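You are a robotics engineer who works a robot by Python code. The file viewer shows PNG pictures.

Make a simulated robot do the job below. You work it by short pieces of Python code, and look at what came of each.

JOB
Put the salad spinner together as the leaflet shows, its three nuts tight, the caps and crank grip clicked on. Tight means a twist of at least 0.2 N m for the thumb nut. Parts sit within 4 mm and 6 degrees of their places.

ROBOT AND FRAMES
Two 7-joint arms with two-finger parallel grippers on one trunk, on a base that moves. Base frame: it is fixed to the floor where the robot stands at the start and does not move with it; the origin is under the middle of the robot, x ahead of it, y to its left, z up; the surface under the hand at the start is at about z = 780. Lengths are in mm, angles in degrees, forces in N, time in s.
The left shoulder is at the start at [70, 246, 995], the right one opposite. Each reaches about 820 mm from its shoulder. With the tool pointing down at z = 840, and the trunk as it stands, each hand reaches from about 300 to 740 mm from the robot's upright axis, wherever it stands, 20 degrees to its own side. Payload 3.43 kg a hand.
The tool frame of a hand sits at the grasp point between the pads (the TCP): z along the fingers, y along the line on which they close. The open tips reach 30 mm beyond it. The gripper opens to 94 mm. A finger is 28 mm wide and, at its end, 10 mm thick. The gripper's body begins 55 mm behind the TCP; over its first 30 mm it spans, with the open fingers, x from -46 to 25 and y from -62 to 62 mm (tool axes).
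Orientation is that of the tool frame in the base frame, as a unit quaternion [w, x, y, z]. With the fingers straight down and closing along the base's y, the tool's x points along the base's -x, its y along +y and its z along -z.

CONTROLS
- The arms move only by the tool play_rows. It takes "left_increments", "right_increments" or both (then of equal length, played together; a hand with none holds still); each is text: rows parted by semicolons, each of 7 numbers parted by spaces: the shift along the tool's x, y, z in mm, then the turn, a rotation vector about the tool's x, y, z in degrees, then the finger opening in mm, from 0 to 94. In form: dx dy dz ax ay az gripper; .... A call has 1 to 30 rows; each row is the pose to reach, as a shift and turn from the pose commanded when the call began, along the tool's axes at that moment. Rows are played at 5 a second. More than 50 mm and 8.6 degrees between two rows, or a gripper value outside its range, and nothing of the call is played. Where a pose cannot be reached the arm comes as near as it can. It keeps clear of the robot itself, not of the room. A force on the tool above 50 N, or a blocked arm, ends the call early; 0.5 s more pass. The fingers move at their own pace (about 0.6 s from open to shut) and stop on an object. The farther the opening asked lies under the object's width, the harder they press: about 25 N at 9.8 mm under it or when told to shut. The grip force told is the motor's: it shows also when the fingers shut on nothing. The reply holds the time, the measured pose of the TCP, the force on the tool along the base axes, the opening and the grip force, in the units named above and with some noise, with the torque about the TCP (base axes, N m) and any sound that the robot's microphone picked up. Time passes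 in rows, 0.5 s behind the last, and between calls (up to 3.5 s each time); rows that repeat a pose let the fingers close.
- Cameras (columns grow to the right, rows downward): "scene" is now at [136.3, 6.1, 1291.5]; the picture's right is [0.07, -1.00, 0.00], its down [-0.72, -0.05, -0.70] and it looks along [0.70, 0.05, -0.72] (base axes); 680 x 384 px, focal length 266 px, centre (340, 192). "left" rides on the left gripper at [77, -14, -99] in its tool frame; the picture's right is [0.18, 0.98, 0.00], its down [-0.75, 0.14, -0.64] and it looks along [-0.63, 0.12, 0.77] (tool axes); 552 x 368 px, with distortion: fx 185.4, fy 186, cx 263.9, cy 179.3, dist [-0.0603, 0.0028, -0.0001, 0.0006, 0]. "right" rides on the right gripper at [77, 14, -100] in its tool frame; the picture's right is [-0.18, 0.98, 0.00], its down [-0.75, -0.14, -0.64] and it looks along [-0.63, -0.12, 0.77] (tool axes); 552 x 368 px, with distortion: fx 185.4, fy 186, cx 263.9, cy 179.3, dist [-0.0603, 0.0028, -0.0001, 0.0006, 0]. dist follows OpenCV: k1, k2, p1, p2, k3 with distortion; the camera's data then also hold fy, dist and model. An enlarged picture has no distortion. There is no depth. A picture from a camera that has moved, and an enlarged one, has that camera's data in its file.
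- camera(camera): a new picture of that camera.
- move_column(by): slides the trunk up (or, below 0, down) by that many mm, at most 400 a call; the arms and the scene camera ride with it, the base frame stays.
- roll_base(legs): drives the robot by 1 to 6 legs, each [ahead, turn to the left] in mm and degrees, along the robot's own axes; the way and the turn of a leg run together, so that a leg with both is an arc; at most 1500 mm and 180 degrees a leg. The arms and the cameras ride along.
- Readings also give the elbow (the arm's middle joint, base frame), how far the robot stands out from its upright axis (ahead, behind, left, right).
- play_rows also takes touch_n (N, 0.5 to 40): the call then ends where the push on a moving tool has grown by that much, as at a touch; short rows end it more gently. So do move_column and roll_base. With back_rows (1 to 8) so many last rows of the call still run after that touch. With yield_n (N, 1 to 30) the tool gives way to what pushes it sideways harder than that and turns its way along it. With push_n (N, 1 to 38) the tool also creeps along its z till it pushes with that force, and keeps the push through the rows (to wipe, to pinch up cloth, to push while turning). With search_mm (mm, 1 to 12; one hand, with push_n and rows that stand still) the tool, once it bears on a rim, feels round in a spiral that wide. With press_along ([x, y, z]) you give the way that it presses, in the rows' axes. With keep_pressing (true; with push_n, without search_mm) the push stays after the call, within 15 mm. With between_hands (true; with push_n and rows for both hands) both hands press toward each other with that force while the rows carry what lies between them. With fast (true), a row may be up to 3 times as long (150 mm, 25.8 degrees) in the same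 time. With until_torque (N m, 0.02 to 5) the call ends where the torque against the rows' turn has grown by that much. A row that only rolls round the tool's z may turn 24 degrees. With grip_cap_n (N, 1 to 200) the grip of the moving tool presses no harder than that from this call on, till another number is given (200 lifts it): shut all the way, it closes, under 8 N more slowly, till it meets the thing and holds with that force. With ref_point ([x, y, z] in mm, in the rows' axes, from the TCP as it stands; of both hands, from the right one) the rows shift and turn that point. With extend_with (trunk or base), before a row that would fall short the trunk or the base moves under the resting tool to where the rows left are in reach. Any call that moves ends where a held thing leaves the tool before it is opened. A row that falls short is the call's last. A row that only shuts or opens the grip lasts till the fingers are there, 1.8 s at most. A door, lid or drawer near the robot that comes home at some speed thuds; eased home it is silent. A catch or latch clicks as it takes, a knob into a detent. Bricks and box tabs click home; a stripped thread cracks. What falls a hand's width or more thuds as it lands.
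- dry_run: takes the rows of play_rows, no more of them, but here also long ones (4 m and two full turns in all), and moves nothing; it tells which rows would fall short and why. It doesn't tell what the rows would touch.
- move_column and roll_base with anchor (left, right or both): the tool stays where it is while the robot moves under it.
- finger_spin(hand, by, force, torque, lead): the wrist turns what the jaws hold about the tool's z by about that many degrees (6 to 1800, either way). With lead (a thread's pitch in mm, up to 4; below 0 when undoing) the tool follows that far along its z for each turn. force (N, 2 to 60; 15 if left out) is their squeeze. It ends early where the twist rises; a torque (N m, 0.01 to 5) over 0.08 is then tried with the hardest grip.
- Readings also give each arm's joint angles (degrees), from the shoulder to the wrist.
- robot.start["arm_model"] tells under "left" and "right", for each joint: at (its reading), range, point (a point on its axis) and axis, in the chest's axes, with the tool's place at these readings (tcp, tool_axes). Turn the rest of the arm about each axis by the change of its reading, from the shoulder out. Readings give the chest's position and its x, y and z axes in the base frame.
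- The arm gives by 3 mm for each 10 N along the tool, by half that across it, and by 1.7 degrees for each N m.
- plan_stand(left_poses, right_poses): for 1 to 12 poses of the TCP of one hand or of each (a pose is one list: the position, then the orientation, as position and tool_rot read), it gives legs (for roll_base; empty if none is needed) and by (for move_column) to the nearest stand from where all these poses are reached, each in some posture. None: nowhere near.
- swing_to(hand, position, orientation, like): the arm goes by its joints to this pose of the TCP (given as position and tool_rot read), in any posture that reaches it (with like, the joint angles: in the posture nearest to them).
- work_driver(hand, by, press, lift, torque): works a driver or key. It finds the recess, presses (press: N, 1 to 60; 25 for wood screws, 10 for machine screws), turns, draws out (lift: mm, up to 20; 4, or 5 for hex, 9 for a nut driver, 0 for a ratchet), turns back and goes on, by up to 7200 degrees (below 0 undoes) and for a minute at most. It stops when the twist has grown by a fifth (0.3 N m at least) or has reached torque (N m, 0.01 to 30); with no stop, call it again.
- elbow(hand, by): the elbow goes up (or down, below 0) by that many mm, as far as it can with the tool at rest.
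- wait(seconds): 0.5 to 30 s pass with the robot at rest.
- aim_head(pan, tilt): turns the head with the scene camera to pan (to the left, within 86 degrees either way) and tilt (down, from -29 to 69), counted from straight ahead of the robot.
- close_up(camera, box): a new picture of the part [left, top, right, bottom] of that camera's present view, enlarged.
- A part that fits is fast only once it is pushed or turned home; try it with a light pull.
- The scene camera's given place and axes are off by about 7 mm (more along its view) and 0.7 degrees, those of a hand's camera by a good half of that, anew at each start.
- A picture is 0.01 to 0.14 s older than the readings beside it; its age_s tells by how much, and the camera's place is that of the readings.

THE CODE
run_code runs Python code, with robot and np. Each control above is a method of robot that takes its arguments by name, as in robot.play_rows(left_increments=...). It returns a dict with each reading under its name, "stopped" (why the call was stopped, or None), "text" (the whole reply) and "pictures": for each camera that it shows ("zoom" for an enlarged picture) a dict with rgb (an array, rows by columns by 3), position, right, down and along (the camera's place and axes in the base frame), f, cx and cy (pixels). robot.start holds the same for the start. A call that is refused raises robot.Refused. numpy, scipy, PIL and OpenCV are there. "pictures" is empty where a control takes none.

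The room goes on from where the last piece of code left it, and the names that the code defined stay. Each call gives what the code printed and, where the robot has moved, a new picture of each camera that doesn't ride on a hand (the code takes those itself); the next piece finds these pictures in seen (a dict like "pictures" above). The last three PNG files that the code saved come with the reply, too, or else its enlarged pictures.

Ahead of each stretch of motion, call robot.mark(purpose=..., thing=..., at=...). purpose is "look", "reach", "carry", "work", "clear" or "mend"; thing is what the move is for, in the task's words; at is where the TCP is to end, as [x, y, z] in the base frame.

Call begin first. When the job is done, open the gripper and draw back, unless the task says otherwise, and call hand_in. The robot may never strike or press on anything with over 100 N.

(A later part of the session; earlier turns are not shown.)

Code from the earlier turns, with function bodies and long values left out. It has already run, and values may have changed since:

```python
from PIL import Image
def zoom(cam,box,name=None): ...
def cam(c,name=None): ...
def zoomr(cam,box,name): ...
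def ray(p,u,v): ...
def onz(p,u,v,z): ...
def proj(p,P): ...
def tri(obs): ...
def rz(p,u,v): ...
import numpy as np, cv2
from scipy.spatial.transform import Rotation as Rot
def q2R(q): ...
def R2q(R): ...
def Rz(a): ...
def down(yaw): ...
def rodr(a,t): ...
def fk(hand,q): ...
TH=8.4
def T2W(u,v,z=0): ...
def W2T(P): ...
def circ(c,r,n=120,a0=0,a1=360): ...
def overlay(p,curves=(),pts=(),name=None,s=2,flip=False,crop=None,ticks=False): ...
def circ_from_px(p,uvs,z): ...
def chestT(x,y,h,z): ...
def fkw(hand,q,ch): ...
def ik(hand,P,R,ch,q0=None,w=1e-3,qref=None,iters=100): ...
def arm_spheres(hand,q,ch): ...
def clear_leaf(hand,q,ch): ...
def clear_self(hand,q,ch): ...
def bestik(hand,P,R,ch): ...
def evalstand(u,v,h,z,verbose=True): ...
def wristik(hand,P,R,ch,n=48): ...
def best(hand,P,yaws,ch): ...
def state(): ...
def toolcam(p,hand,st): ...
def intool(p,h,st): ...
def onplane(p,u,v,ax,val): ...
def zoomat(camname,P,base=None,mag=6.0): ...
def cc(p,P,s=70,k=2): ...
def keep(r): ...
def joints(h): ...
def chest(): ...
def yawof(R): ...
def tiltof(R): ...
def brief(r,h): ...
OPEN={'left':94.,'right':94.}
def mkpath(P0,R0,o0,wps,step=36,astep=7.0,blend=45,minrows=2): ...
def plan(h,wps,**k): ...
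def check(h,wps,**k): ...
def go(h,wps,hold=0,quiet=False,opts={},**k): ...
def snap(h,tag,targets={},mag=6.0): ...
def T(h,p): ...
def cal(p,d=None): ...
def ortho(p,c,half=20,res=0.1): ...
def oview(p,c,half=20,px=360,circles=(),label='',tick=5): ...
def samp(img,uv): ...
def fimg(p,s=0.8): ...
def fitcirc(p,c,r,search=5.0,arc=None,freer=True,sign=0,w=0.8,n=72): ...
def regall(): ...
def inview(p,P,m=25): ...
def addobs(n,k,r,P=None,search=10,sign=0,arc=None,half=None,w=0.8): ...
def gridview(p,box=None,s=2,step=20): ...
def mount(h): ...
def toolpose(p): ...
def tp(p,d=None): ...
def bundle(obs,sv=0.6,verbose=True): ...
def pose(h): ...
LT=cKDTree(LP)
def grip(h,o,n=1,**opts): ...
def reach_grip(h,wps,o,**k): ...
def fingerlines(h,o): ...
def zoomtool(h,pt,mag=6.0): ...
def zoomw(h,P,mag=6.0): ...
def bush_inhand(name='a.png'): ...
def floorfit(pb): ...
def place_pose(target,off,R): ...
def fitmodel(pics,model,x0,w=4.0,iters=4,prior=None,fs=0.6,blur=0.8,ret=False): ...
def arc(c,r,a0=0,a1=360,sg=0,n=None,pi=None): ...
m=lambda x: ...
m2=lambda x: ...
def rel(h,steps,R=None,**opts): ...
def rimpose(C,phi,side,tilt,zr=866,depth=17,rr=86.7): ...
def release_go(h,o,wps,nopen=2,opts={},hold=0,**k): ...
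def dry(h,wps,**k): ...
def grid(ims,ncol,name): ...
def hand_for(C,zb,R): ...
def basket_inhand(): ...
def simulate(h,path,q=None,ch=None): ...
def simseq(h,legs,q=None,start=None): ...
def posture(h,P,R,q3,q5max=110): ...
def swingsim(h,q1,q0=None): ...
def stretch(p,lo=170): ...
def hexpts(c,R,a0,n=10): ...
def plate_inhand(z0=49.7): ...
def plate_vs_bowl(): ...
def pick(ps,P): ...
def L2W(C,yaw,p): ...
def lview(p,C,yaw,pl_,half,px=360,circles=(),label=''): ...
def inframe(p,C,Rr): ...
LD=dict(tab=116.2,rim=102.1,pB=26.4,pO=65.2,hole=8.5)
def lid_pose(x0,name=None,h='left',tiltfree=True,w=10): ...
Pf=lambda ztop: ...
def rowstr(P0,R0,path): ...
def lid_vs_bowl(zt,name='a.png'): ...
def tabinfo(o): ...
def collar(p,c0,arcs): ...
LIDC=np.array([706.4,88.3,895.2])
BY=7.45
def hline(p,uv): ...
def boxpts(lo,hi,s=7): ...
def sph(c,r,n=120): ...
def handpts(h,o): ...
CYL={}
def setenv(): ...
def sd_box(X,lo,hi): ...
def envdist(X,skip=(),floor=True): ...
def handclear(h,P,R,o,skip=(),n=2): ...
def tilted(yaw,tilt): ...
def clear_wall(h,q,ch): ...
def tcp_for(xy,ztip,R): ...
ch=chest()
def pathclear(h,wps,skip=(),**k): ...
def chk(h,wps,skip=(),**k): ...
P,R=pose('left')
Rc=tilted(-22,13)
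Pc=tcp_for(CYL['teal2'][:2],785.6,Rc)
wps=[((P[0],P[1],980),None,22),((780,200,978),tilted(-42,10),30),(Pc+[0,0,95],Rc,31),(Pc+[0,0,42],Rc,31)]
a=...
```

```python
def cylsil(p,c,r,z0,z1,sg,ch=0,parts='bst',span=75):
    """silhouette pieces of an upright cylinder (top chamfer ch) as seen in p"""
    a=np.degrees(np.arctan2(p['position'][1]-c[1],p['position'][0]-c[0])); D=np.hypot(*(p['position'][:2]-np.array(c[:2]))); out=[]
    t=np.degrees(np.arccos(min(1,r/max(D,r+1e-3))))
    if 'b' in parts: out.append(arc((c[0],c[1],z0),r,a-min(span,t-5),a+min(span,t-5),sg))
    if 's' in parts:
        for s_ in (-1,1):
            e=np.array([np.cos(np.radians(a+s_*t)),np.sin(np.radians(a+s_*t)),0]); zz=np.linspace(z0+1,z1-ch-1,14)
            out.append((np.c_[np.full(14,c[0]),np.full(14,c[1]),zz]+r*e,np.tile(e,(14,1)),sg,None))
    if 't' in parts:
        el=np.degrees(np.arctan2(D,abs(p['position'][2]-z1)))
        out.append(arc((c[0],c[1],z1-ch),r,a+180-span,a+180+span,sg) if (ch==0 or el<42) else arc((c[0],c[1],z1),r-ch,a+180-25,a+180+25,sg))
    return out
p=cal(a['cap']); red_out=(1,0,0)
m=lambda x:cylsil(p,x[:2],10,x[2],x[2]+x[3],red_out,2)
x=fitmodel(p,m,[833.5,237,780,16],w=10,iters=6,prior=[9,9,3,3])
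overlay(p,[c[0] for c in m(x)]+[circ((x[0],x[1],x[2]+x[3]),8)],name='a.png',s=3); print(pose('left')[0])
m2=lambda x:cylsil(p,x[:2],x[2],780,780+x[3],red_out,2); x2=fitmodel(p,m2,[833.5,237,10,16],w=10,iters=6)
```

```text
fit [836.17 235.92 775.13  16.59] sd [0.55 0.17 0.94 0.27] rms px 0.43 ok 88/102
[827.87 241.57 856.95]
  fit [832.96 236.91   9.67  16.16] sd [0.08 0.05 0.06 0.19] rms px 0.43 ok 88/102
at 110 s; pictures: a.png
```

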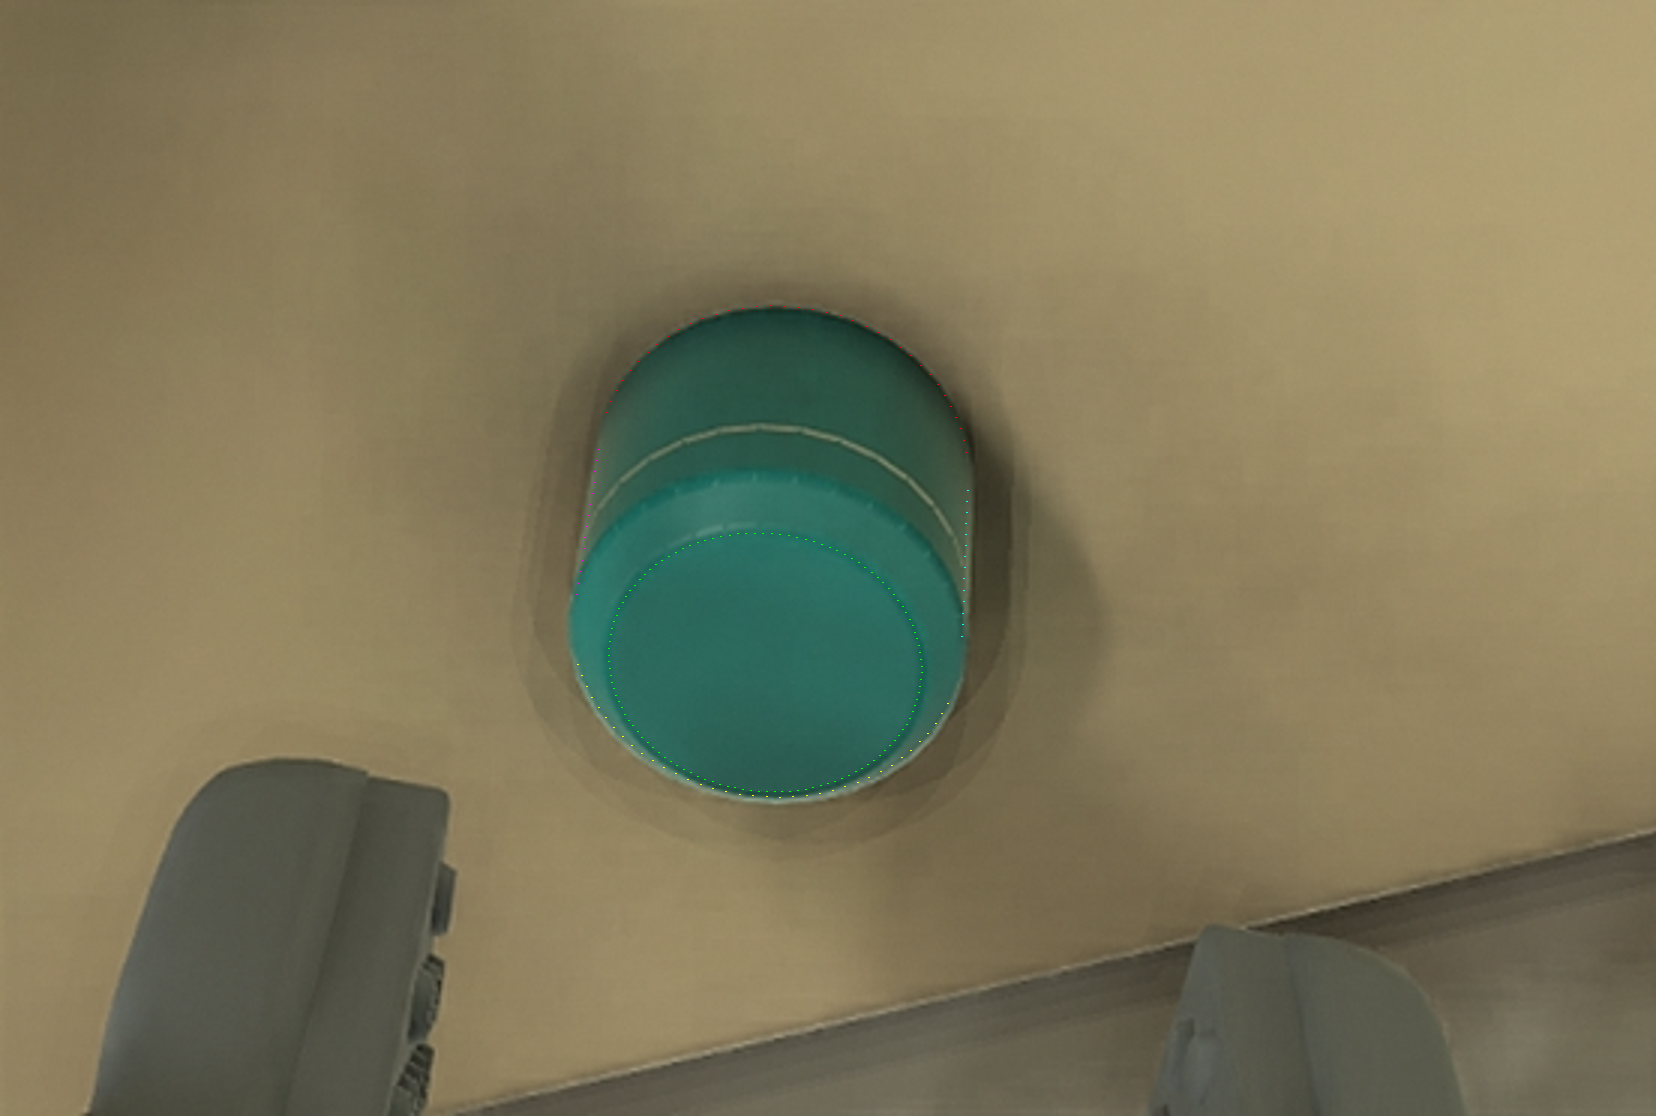

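```python
cap=np.array([833.0,236.9]); 
def tcp_axis(xy,ztip,R,zg):
    """TCP such that the pads' centre line meets the part's axis at height zg"""
    d=R[:,2]; Pg=np.array([xy[0],xy[1],zg]); return Pg+d*((ztip-zg)/d[2])-d*30
Pc=tcp_axis(cap,786.0,Rc,790)
r=go('left',[(Pc+[0,0,15],Rc,29),(Pc,Rc,27)],step=14,blend=8,hold=1)
P,R=pose('left'); p=cal(zoomtool('left',(0,0,28)))
x=fitmodel(p,lambda x:cylsil(p,x[:2],9.8,780,796.2,red_out,2,parts='bt',span=50),cap,w=14,iters=6); print(P,'cap in tool',R.T@(np.array([*x,790])-P))
overlay(p,[c[0] for c in cylsil(p,x,9.8,780,796.2,red_out,2)],name='a.png')
```

```text
t=111.1 left P=[827.  237.9 813.5] yaw=-22.2 tilt=[12.03 -4.91] open=27.0 grip=0.0 F=[-0.6, 0.8, -0.7] T=[-0.01, -0.05, 0.02] q=[95.2, 14.6, 23.8, 62.8, -26.7, -32.1, -9.5] chestz=1240.5 stopped=None
   >> left joints allow a turn about the tool's z of: [180.0, -230.0]
   leaflet clearance (305, 'wrist')
  fit [833.33 236.63] sd [0.05 0.08] rms px 0.13 ok 25/37
[828.37 237.69 812.69] cap in tool [ 0.27  0.81 23.23]
at 111 s; pictures: scene, a.png
```

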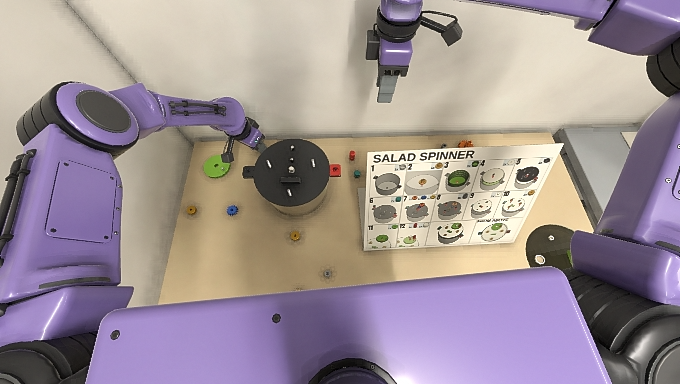

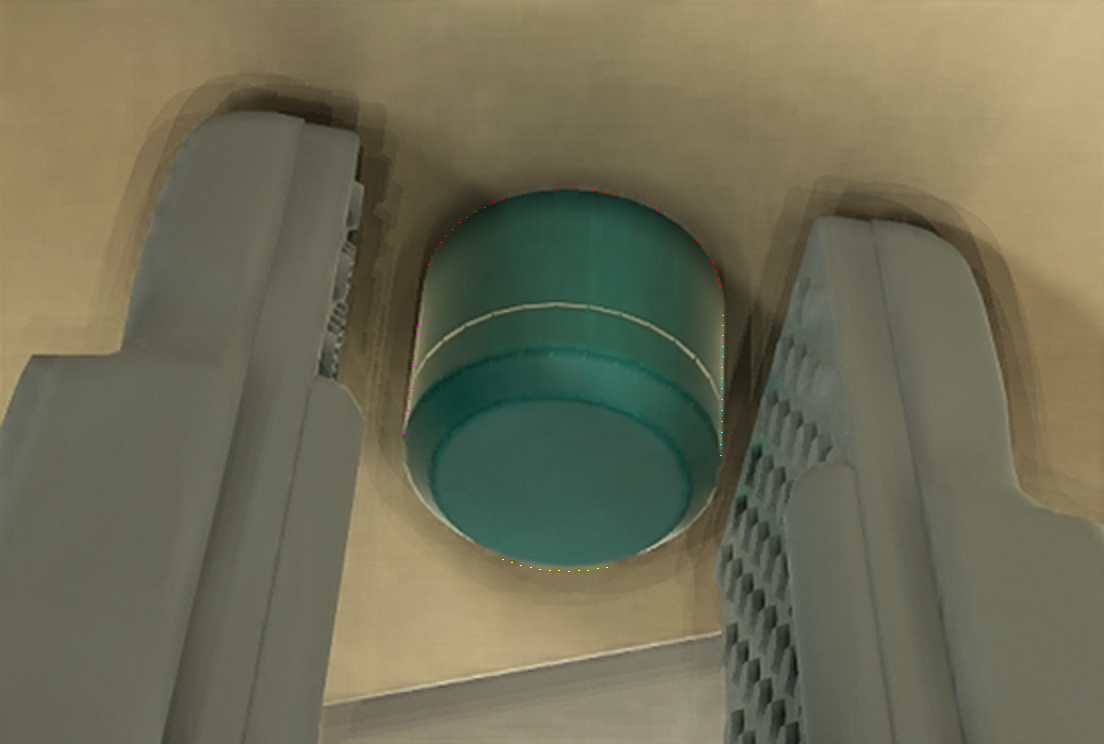

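```python
def close_at(h,d,cap,o0=None):
    R=pose(h)[1]; t=R.T@np.array(d,float); s=' '.join(f'{x:.2f}' for x in t)+' 0 0 0 '
    r=keep(robot.play_rows(**{h+'_increments':f'{s}{OPEN[h]}; {s}0; {s}0'},grip_cap_n=cap)); OPEN[h]=0; brief(r,h); return r
r=close_at('left',R@np.array([0,0.8,0])+[0,0,1.5],6)
P,R=pose('left'); Rgrab=R.copy(); pz=zoomtool('left',(0,0,28)); p=cal(pz)
def capmodel(p,x,r=9.9): 
    a=np.degrees(np.arctan2(p['position'][1]-x[1],p['position'][0]-x[0]))
    return [arc(x[:3],r,a-50,a+50,red_out),arc((x[0],x[1],x[2]+16.2),r*0.8,a+160,a+200,red_out)]
x=fitmodel(p,lambda x:capmodel(p,[x[0],x[1],780]),[833.3,236.6],w=12,iters=6); cap_t=R.T@(np.array([*x,780])-P); print(P,cap_t)
overlay(p,[c[0] for c in capmodel(p,[*x,780])]+[circ((*x,796.2),7.9),circ((*x,790.6),9.9),circ((*x,794.2),9.9)],name='a.png',s=3)
```

```text
t=112.1 left P=[827.4 237.9 815.3] yaw=-22.2 tilt=[12.05 -4.8 ] open=19.3 grip=4.0 F=[0.5, -0.1, 0.4] T=[-0.05, 0.03, 0.02] q=[95.5, 14.6, 23.8, 63.0, -26.7, -32.2, -9.4] chestz=1240.5 stopped=None
   >> left_mean force: [-0.05, -0.01, 0.01]
   >> right_mean force: [-0.13, 0.34, 0.04]
   >> left joints allow a turn about the tool's z of: [180.0, -230.0]
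  fit [833.16 235.61] sd [0.06 0.08] rms px 0.12 ok 24/37
[828.59 237.63 814.93] [ 3.1  -0.29 35.14]
at 112 s; pictures: scene, a.png
```

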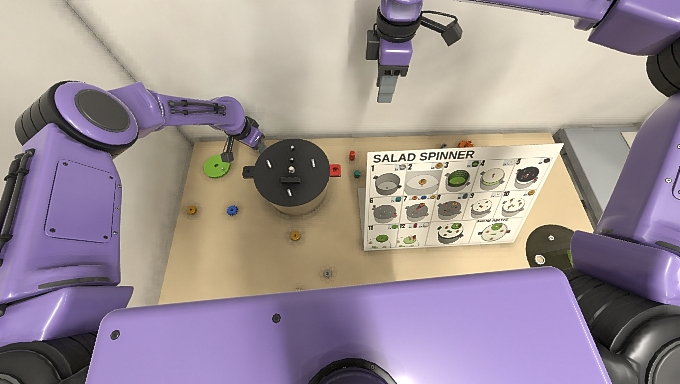

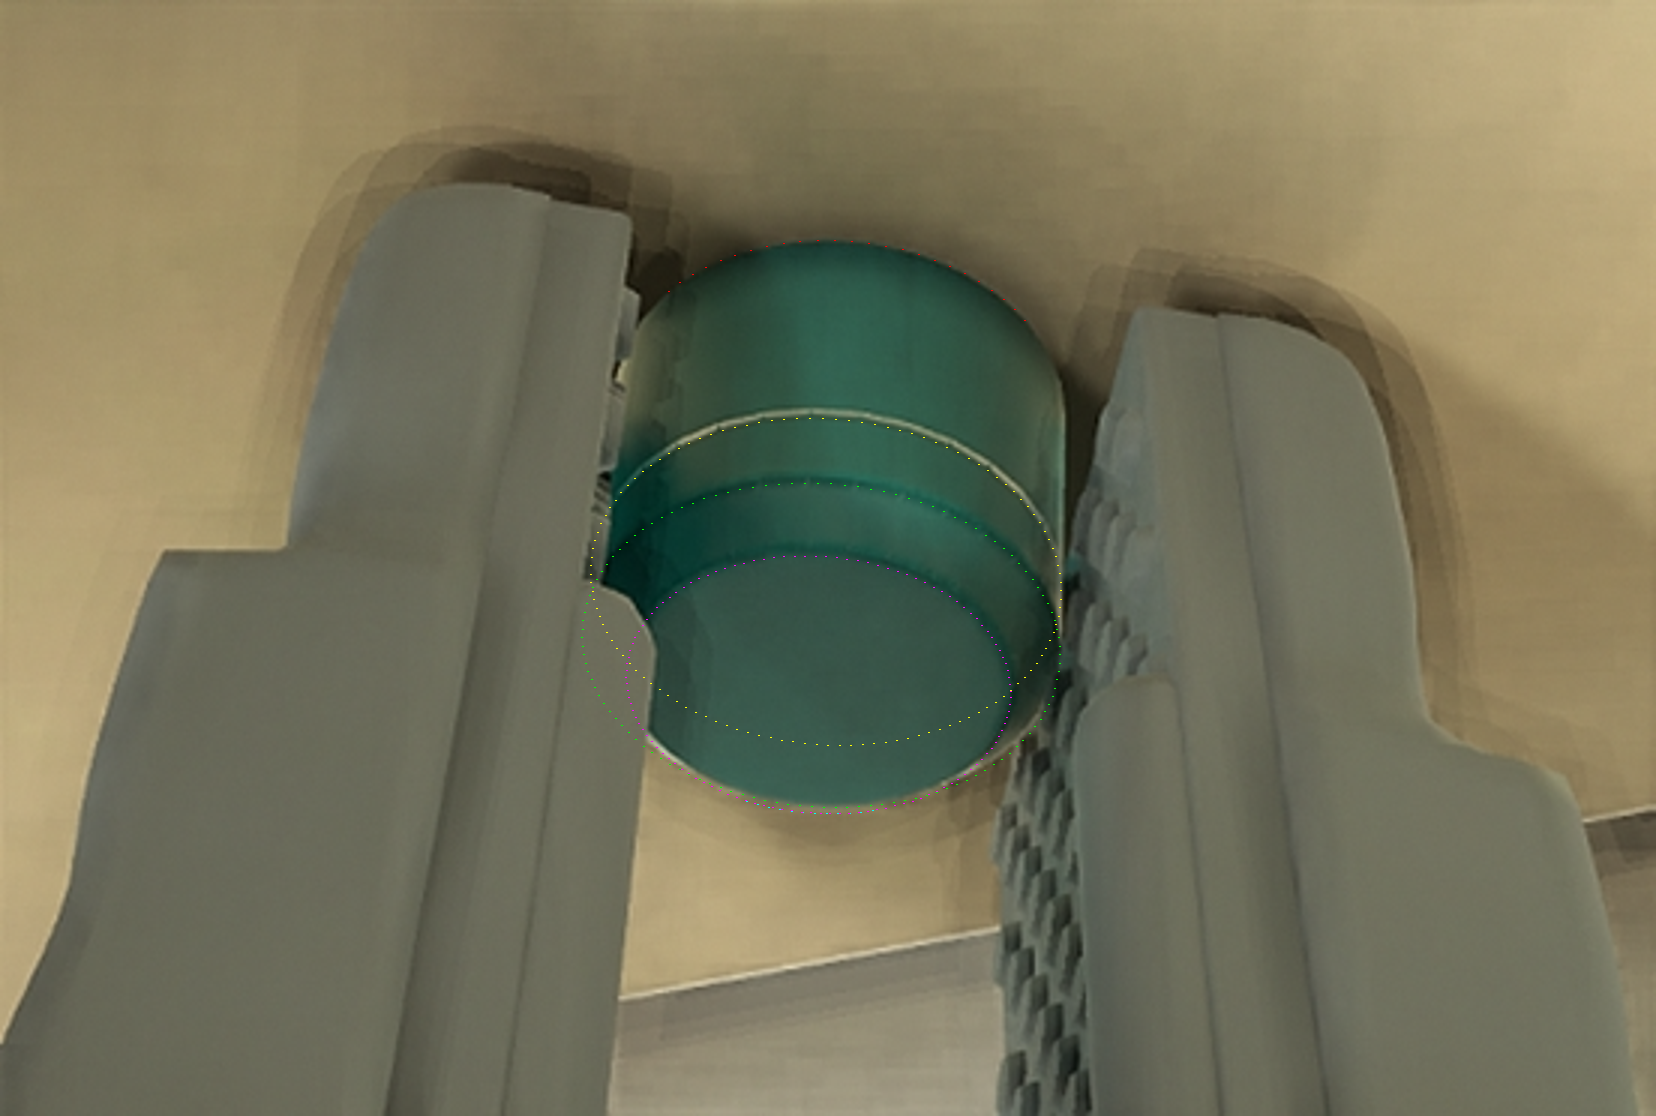

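```python
pinL=L2W(LIDC,BY,(0,116,10)); pinR=L2W(LIDC,BY,(0,-116,10)); print(pinL,pinR)
Ph=pinL+[0,0,20]-Rgrab@cap_t
wps=[(P+[-2,2,120],),((P[0]-30,P[1]-4,Ph[2]+22),),(Ph+[12,3,18],),(Ph,)]
if chk('left',wps,skip=('teal2',),step=30,blend=35):
    robot.mark(purpose='carry',thing='cap',at=(Ph-[0,0,30]).tolist())
    r=go('left',wps,step=30,blend=35,hold=1)
    a=snap('left','L13',dict(pin=pinL+[0,0,6],wide=(pinL,2)))
    P,R=pose('left'); print(P+R@cap_t)
    grid([a['pin']['rgb'],a['wide']['rgb'],oview(cal(a['pin']),pinL,20,372),oview(cal(a['pin']),pinL-[0,0,10],20,372)],2,'a.png')
```

```text
[691.36 203.32 905.2 ] [721.44 -26.72 905.2 ]
(12, {'leaf': (239, 'body'), 'own': 202, 'wall': 14, 'err': 0.0, 'q': array([138.,  15.,   9., 117., -35., -17.,   4.])}, 'every row is in reach') ('body', (16.2, 'backwall', 0), 'fingers', (23.2, 'pinL', 11))
t=115.7 left P=[687.5 206.2 960.2] yaw=-22.2 tilt=[12.03 -4.91] open=19.3 grip=3.7 F=[-0.3, -0.3, 0.2] T=[0.02, 0.01, 0.02] q=[138.9, 15.3, 8.9, 117.3, -34.7, -17.2, 2.8] chestz=1239.0 stopped=None
   >> left joints allow a turn about the tool's z of: [210.0, -250.0]
   leaflet clearance (239, 'body')
[691.79 204.01 926.48]
at 116 s; pictures: scene, a.png
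```

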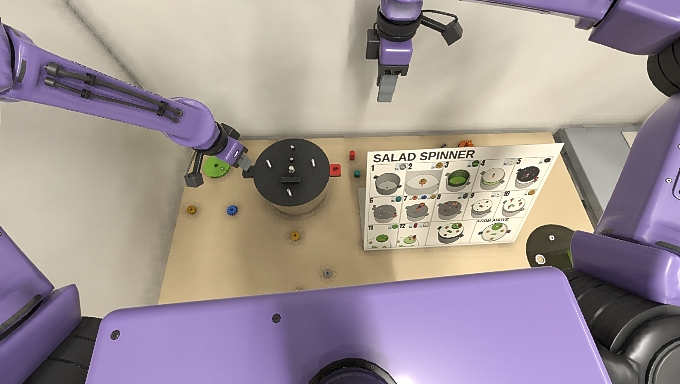

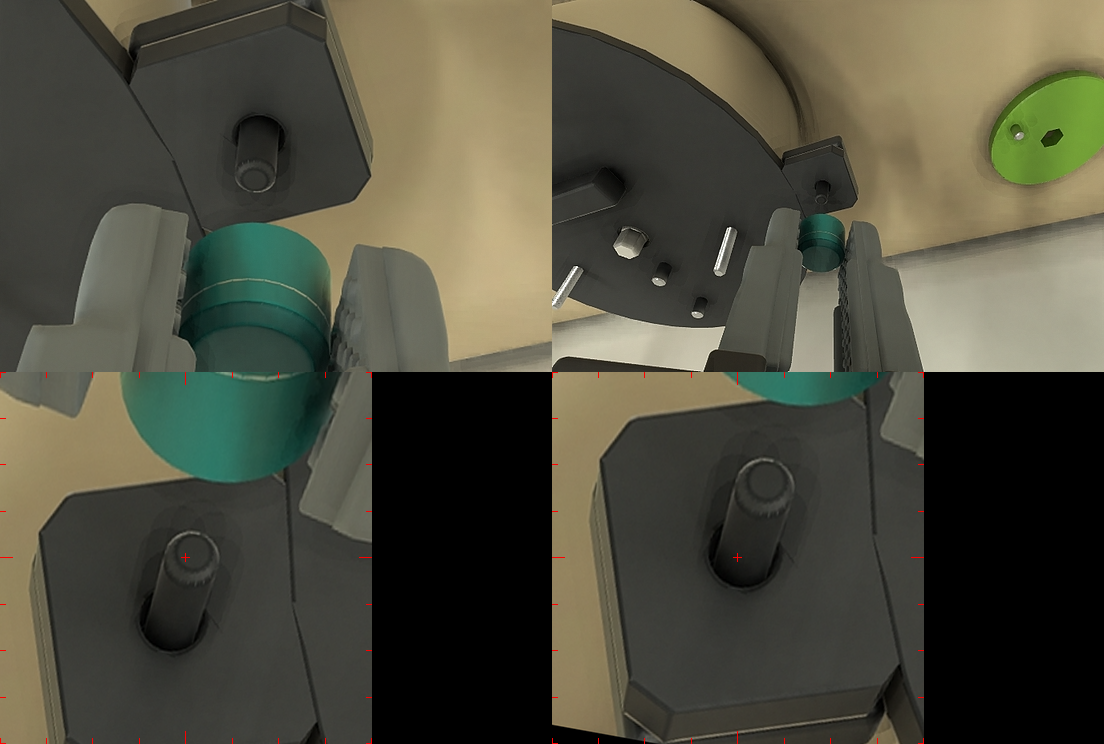

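```python
def lidrim(p,arcs,x0=None,w=4,name=None,extra=None):
    """arcs: (a0,a1,sign) in the lid's frame"""
    x0=LIDC if x0 is None else x0
    m=lambda x:[arc(x[:3],LD['rim'],a0+BY,a1+BY,sg,n=int(abs(a1-a0)/2)) for a0,a1,sg in arcs]
    x=fitmodel(p,m,x0,w=w,iters=5)
    if name: overlay(p,[circ(x,LD['rim'],360)],name=name,s=3)
    return x
pw=cal(zoomw('left',LIDC+[-20,40,0],1.4))
xr=lidrim(pw,[(-60,20,1),(102,200,-1)],name='a.png',w=3)
pp=cal(a['pin'])
c,rr,e,ok=fitcirc(pp,(pinL[0],pinL[1],xr[2]),3.85,search=2,arc=(-22+180-120,-22+180+120),sign=1,w=0.5); print('tab hole',c,rr,np.hypot(*(c-xr)[:2]))
c2,rr2,e,ok=fitcirc(pp,(c[0],c[1],xr[2]+9.2),2.95,search=1.5,arc=(-22-100,-22+100),sign=0,w=0.4); print('pin shoulder',c2,rr2)
overlay(pp,[circ(c,rr),circ((c[0],c[1],xr[2]+9.2),3),circ((c[0],c[1],xr[2]+10),2.2)],name='b.png',s=3)
pz=tp(zoomtool('left',(0,0,28))); q=inframe(pz,cap_t,Rgrab.T); x=fitmodel(q,lambda x:[arc((x[0],x[1],0),9.9,158-50,158+50,red_out)],[0,0],w=8); print('cap shift',x)
```

```text
fit [708.17  86.5  893.49] sd [0.12 0.37 0.37] rms px 0.17 ok 81/89
tab hole [693.27 202.16 893.49] 4.01002091389766 116.61623183654775
pin shoulder [693.2  202.13 902.69] 3.058366158238368
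  fit [0.03 0.01] sd [0.12 0.11] rms px 0.16 ok 20/25
cap shift [0.03 0.01]
at 116 s; pictures: a.png, b.png
```

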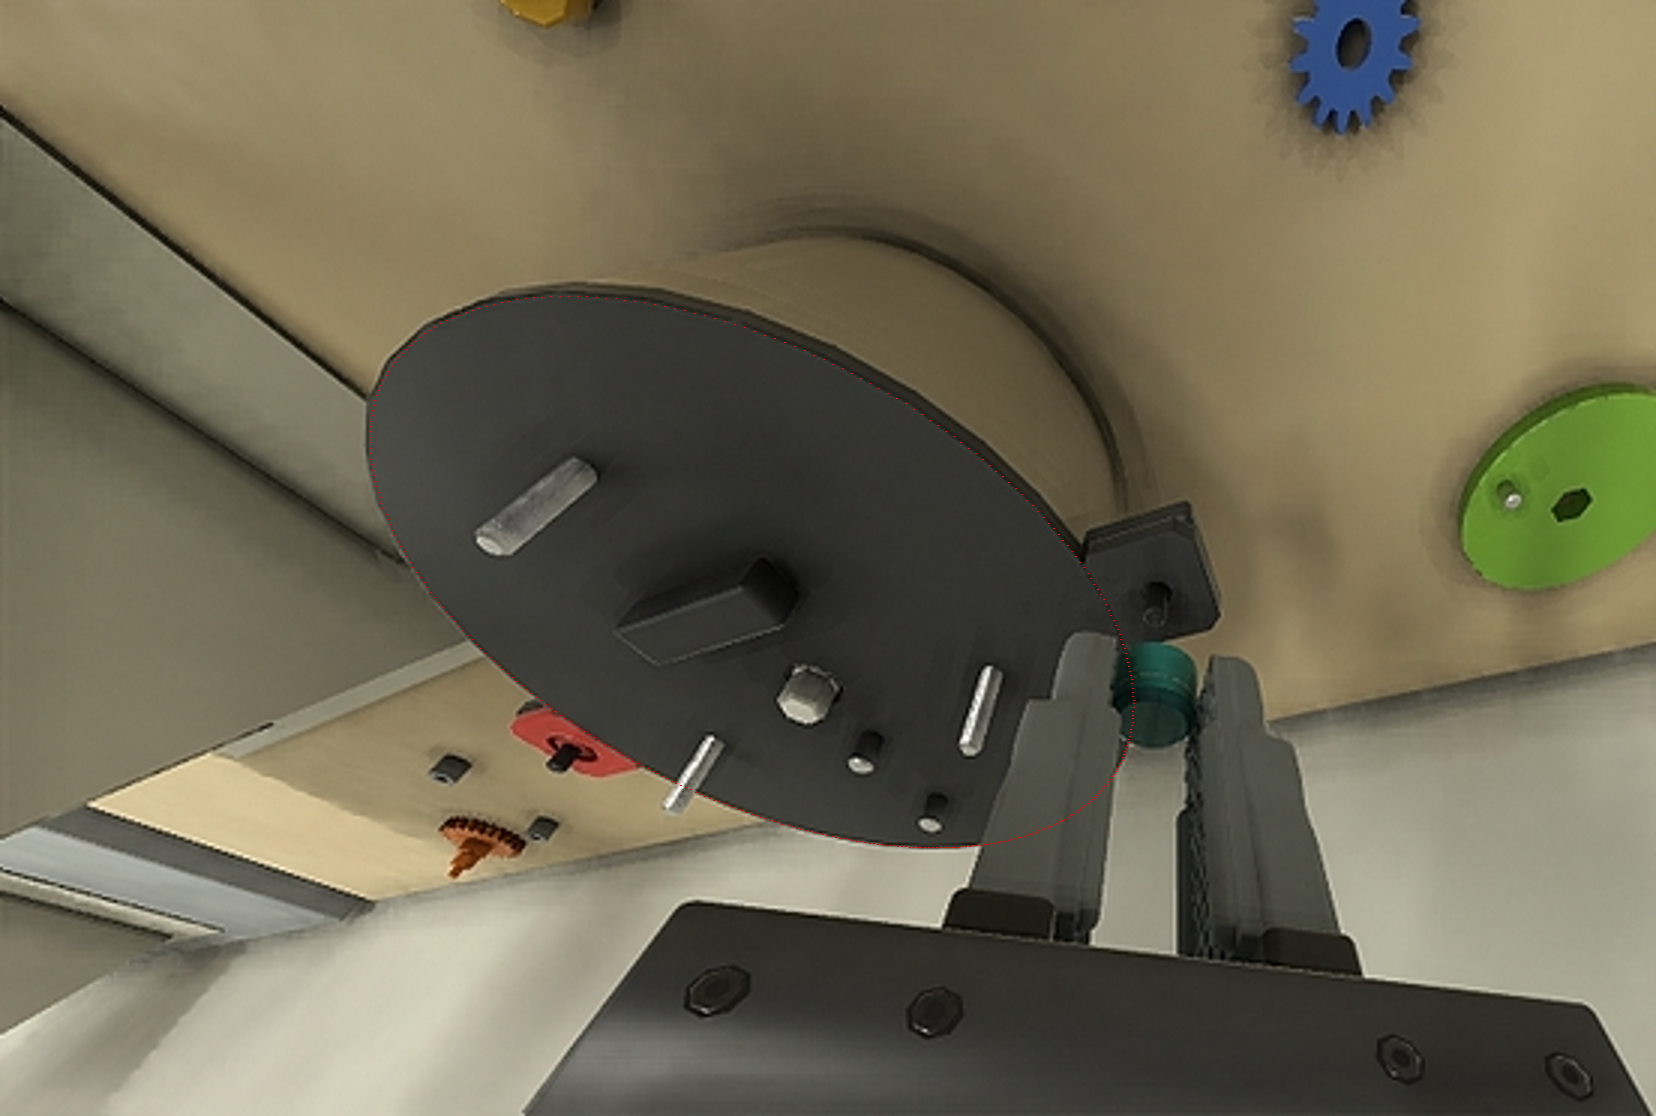

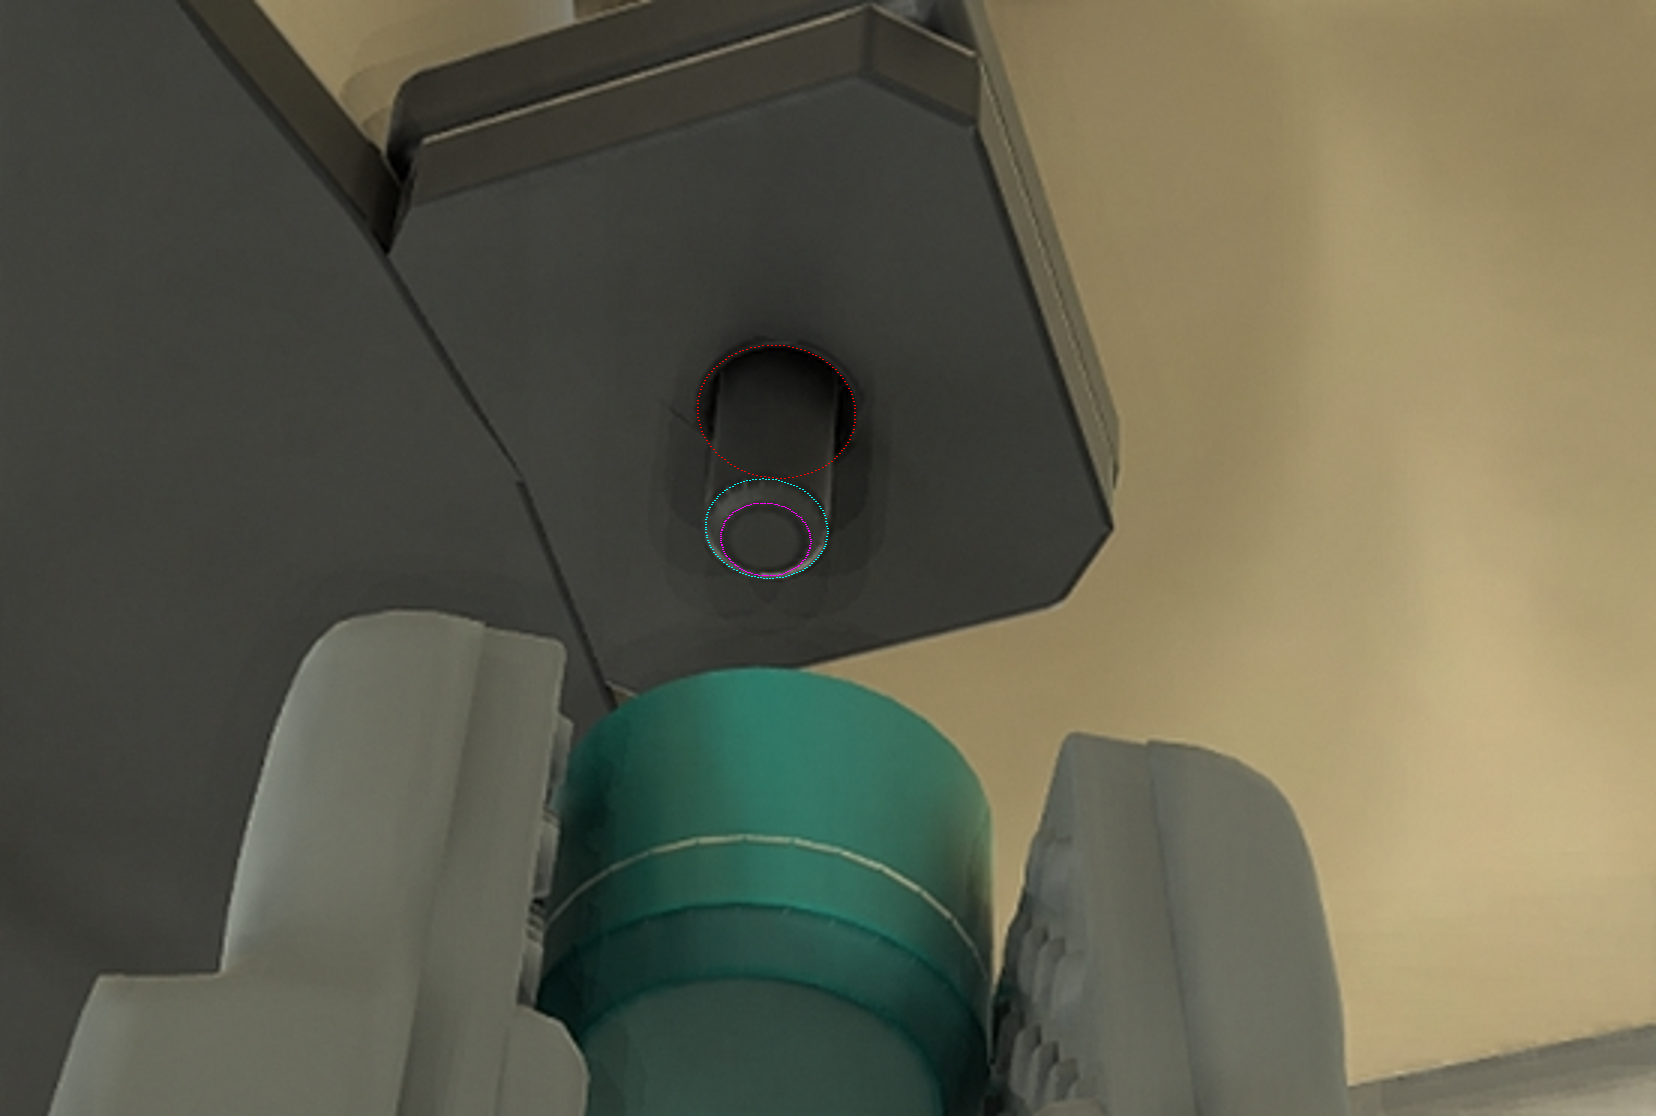

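```python
r=rel('left',[(1.1,-1.7,-z) for z in (4,9,14,18,20.5,22.5,24,25.5,27,28.5,30,31.5,33,34)],touch_n=3)
P,R=pose('left'); print('cap bottom',P+R@cap_t)
pw=cal(zoomw('left',LIDC+[-20,40,0],1.4)); xr=lidrim(pw,[(-60,20,1),(110,200,-1)],w=3)
Image.fromarray(zoomtool('left',(3,0,33))['rgb']).resize((1104,744),Image.BICUBIC).save('a.png')
```

```text
t=117.7 left P=[689.1 204.9 941.3] yaw=-22.2 tilt=[12.05 -4.8 ] open=19.3 grip=4.2 F=[0.2, 0.1, 1.2] T=[0.02, 0.03, -0.02] q=[135.3, 13.5, 8.5, 115.9, -35.6, -13.9, 2.6] chestz=1239.0 stopped=stopped in row 7 (left hand): the force on the tool changed by as much as was asked; the commanded pose now lies on the row's line, as far along as the tool got
   >> left joints allow a turn about the tool's z of: [210.0, -260.0]
   >> stopped in row 7 (left hand): the force on the tool changed by as much as was asked; the commanded pose now lies on the row's line, as far along as the tool got
cap bottom [692.08 202.67 906.06]
  fit [706.93  87.16 894.29] sd [0.1  0.41 0.34] rms px 0.20 ok 81/85
at 118 s; pictures: scene, a.png
```

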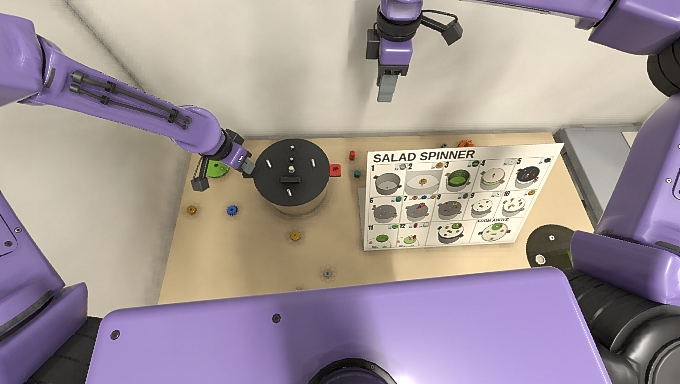

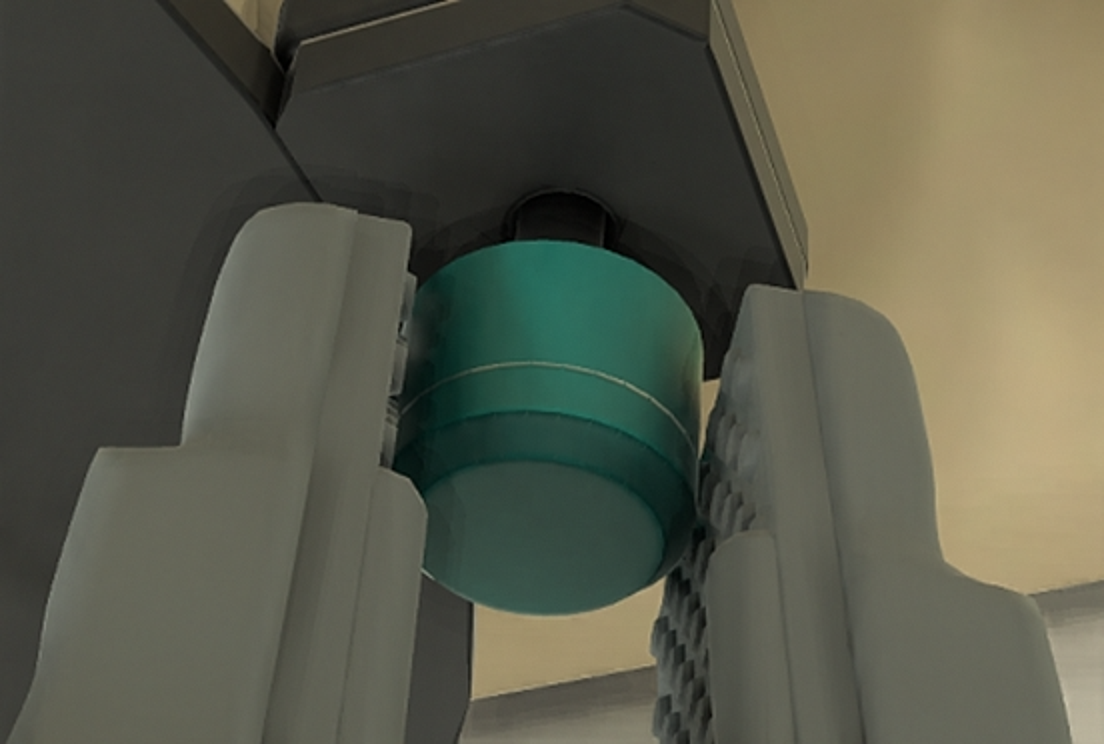

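```python
pz=zoomtool('left',(6,0,38)); pp=cal(pz); zl=894.6
c=fitmodel(pp,lambda x:[arc((x[0],x[1],zl),3.95,158-70,158+70,1)],[692,202.8],w=12,iters=6)
for zc in (906,905,904,903):
    x=fitmodel(pp,lambda x:[arc((x[0],x[1],zc),9.95,158-65,158+65,(0,-1,0))],[692+(906-zc)*.85,202.7-(906-zc)*.4],w=12,iters=6); print(zc,'pin-cap',c-x,'tool y',(R.T@(np.array([*x,zc])-P)))
overlay(pp,[circ((*c,zl),3.95),circ((*x,zc),9.95)],name='a.png',s=3)
Image.fromarray(zoomw('scene',pinL)['rgb'][100:290,240:440]).resize((1000,950),Image.BICUBIC).save('b.png')
```

```text
fit [691.75 202.98] sd [0.05 0.06] rms px 0.25 ok 33/35
  fit [692.11 202.88] sd [0.05 0.06] rms px 0.32 ok 31/32
906 pin-cap [-0.35  0.1 ] tool y [ 3.16 -0.09 35.19]
  fit [692.95 202.69] sd [0.06 0.06] rms px 0.38 ok 28/32
905 pin-cap [-1.2  0.3] tool y [ 2.55  0.05 36.35]
  fit [693.81 202.51] sd [0.07 0.07] rms px 0.42 ok 26/32
904 pin-cap [-2.06  0.47] tool y [ 1.95  0.22 37.52]
  fit [694.66 202.34] sd [0.07 0.07] rms px 0.45 ok 25/32
903 pin-cap [-2.91  0.65] tool y [ 1.34  0.37 38.69]
at 118 s; pictures: a.png, b.png
```

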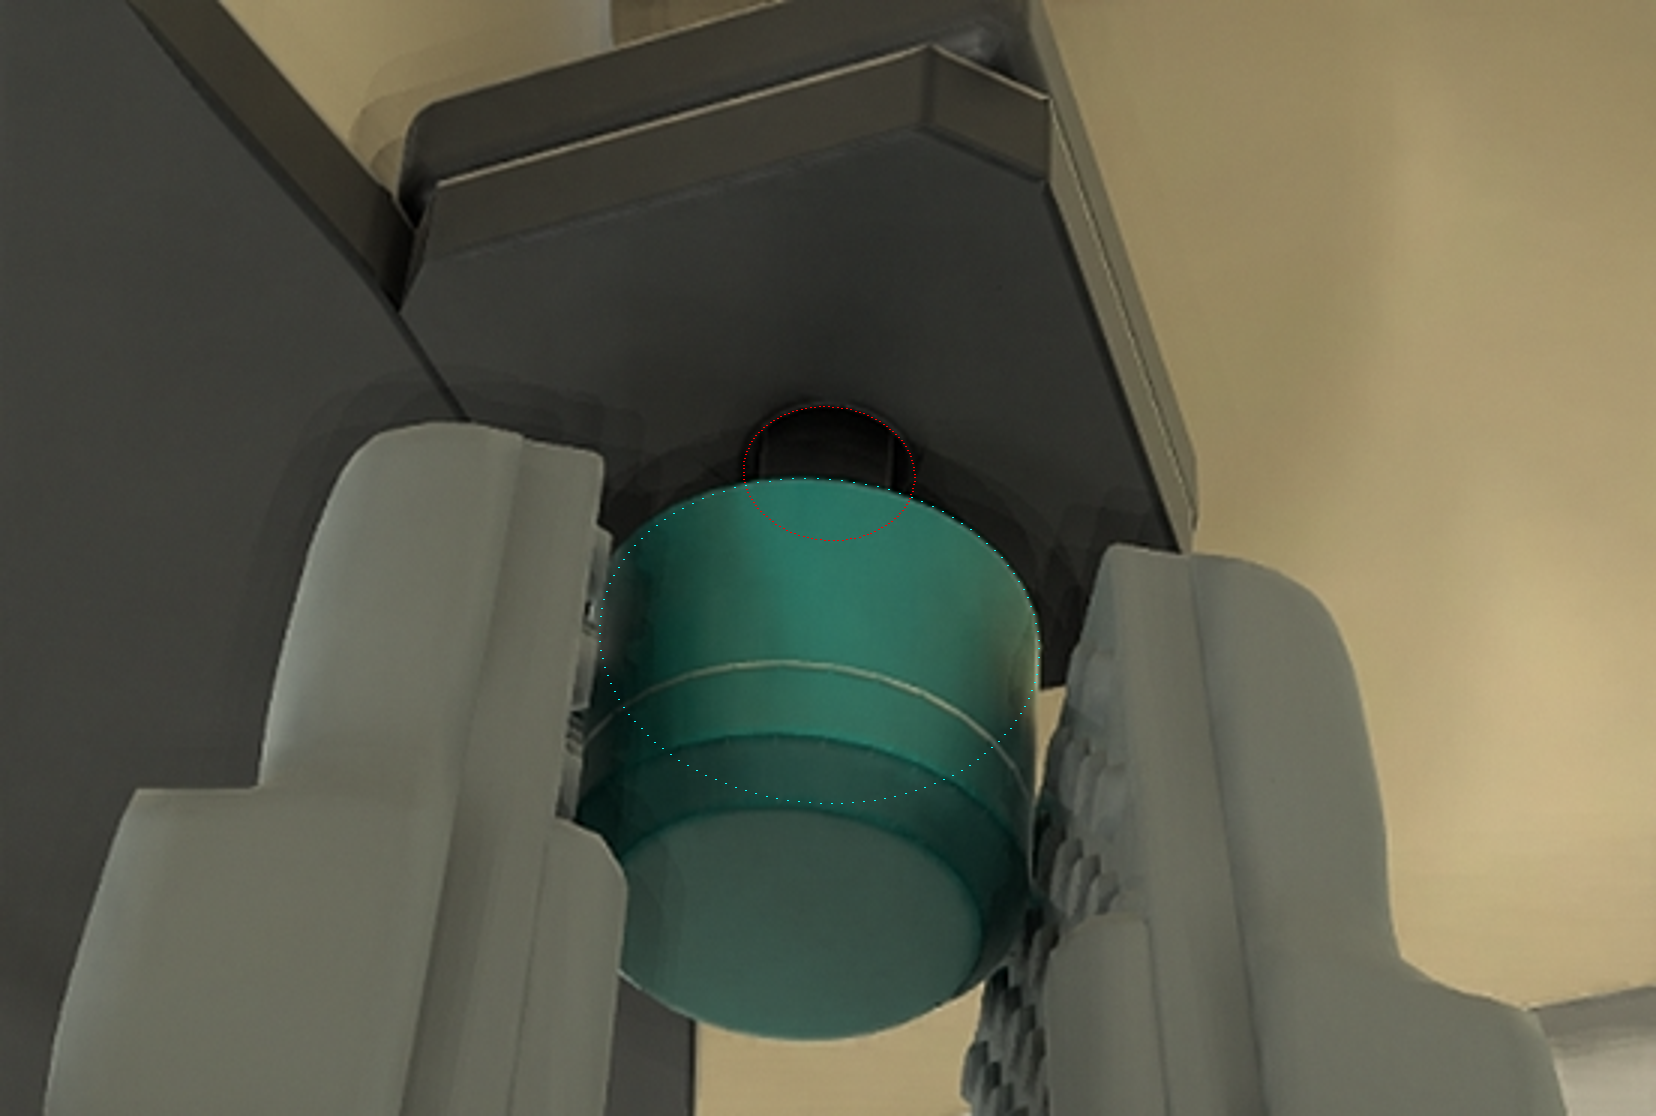

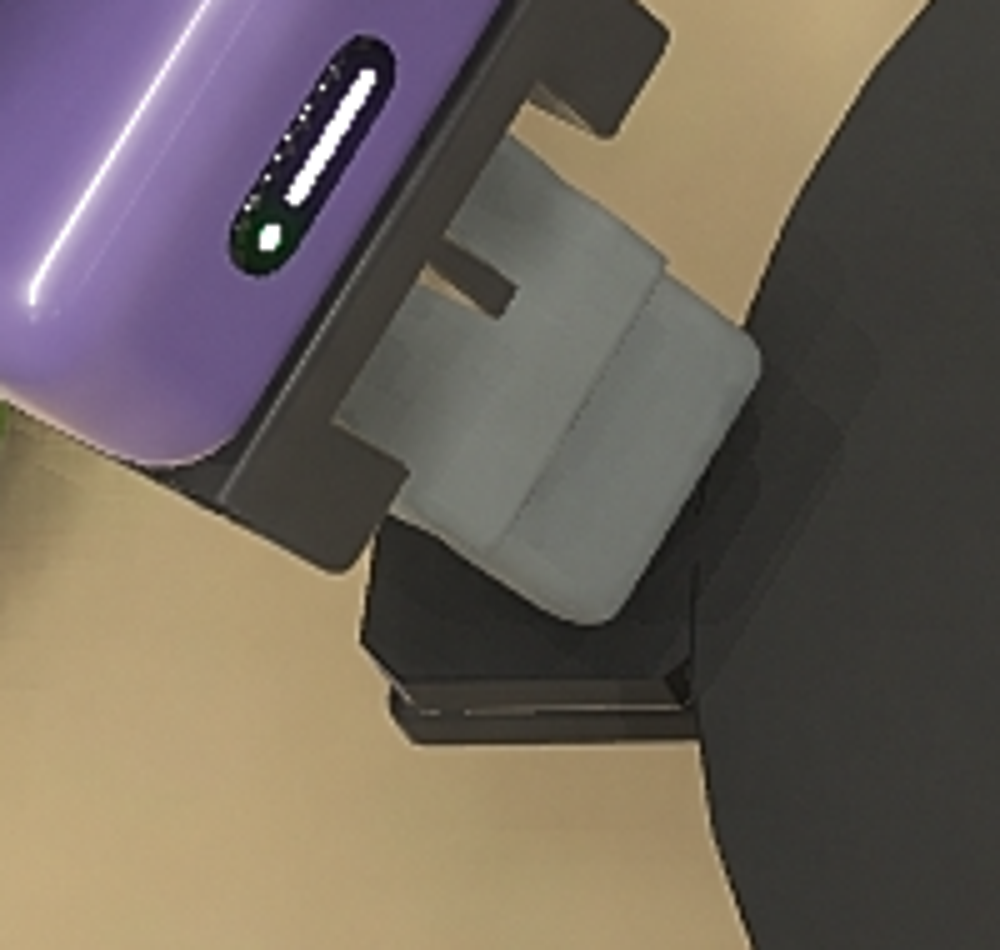

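```python
r=rel('left',[(-0.7,0.15,0.7),(-1.5,0.35,0.5)]+[(-1.5,0.35,-z) for z in (0,1,2,3.5,5,6.5,8,9.5,11,12)],touch_n=3.5)
P,R=pose('left'); cap_t=np.array([2.3,0.1,36.8]); print('cap bottom',P+R@cap_t)
pw=cal(zoomw('left',LIDC+[-20,40,0],1.4)); xr=lidrim(pw,[(-60,20,1),(110,200,-1)],w=3)
Image.fromarray(zoomtool('left',(3,0,33))['rgb']).resize((1104,744),Image.BICUBIC).save('a.png')
```

```text
t=120.7 left P=[687.6 203.5 931.6] yaw=-22.2 tilt=[12.05 -4.8 ] open=19.3 grip=4.7 F=[-0.1, -0.4, 0.6] T=[-0.01, 0.01, 0.0] q=[134.0, 12.8, 8.0, 115.7, -36.0, -12.2, 2.3] chestz=1239.0 stopped=stopped in row 12 (left hand): the force on the tool changed by as much as was asked; the commanded pose now lies on the row's line, as far along as the tool got
   >> left joints allow a turn about the tool's z of: [210.0, -260.0]
   >> stopped in row 12 (left hand): the force on the tool changed by as much as was asked; the commanded pose now lies on the row's line, as far along as the tool got
cap bottom [692.51 202.51 895.61]
  fit [708.7   86.83 893.47] sd [0.13 0.44 0.34] rms px 0.23 ok 67/85
at 121 s; pictures: scene, a.png
```

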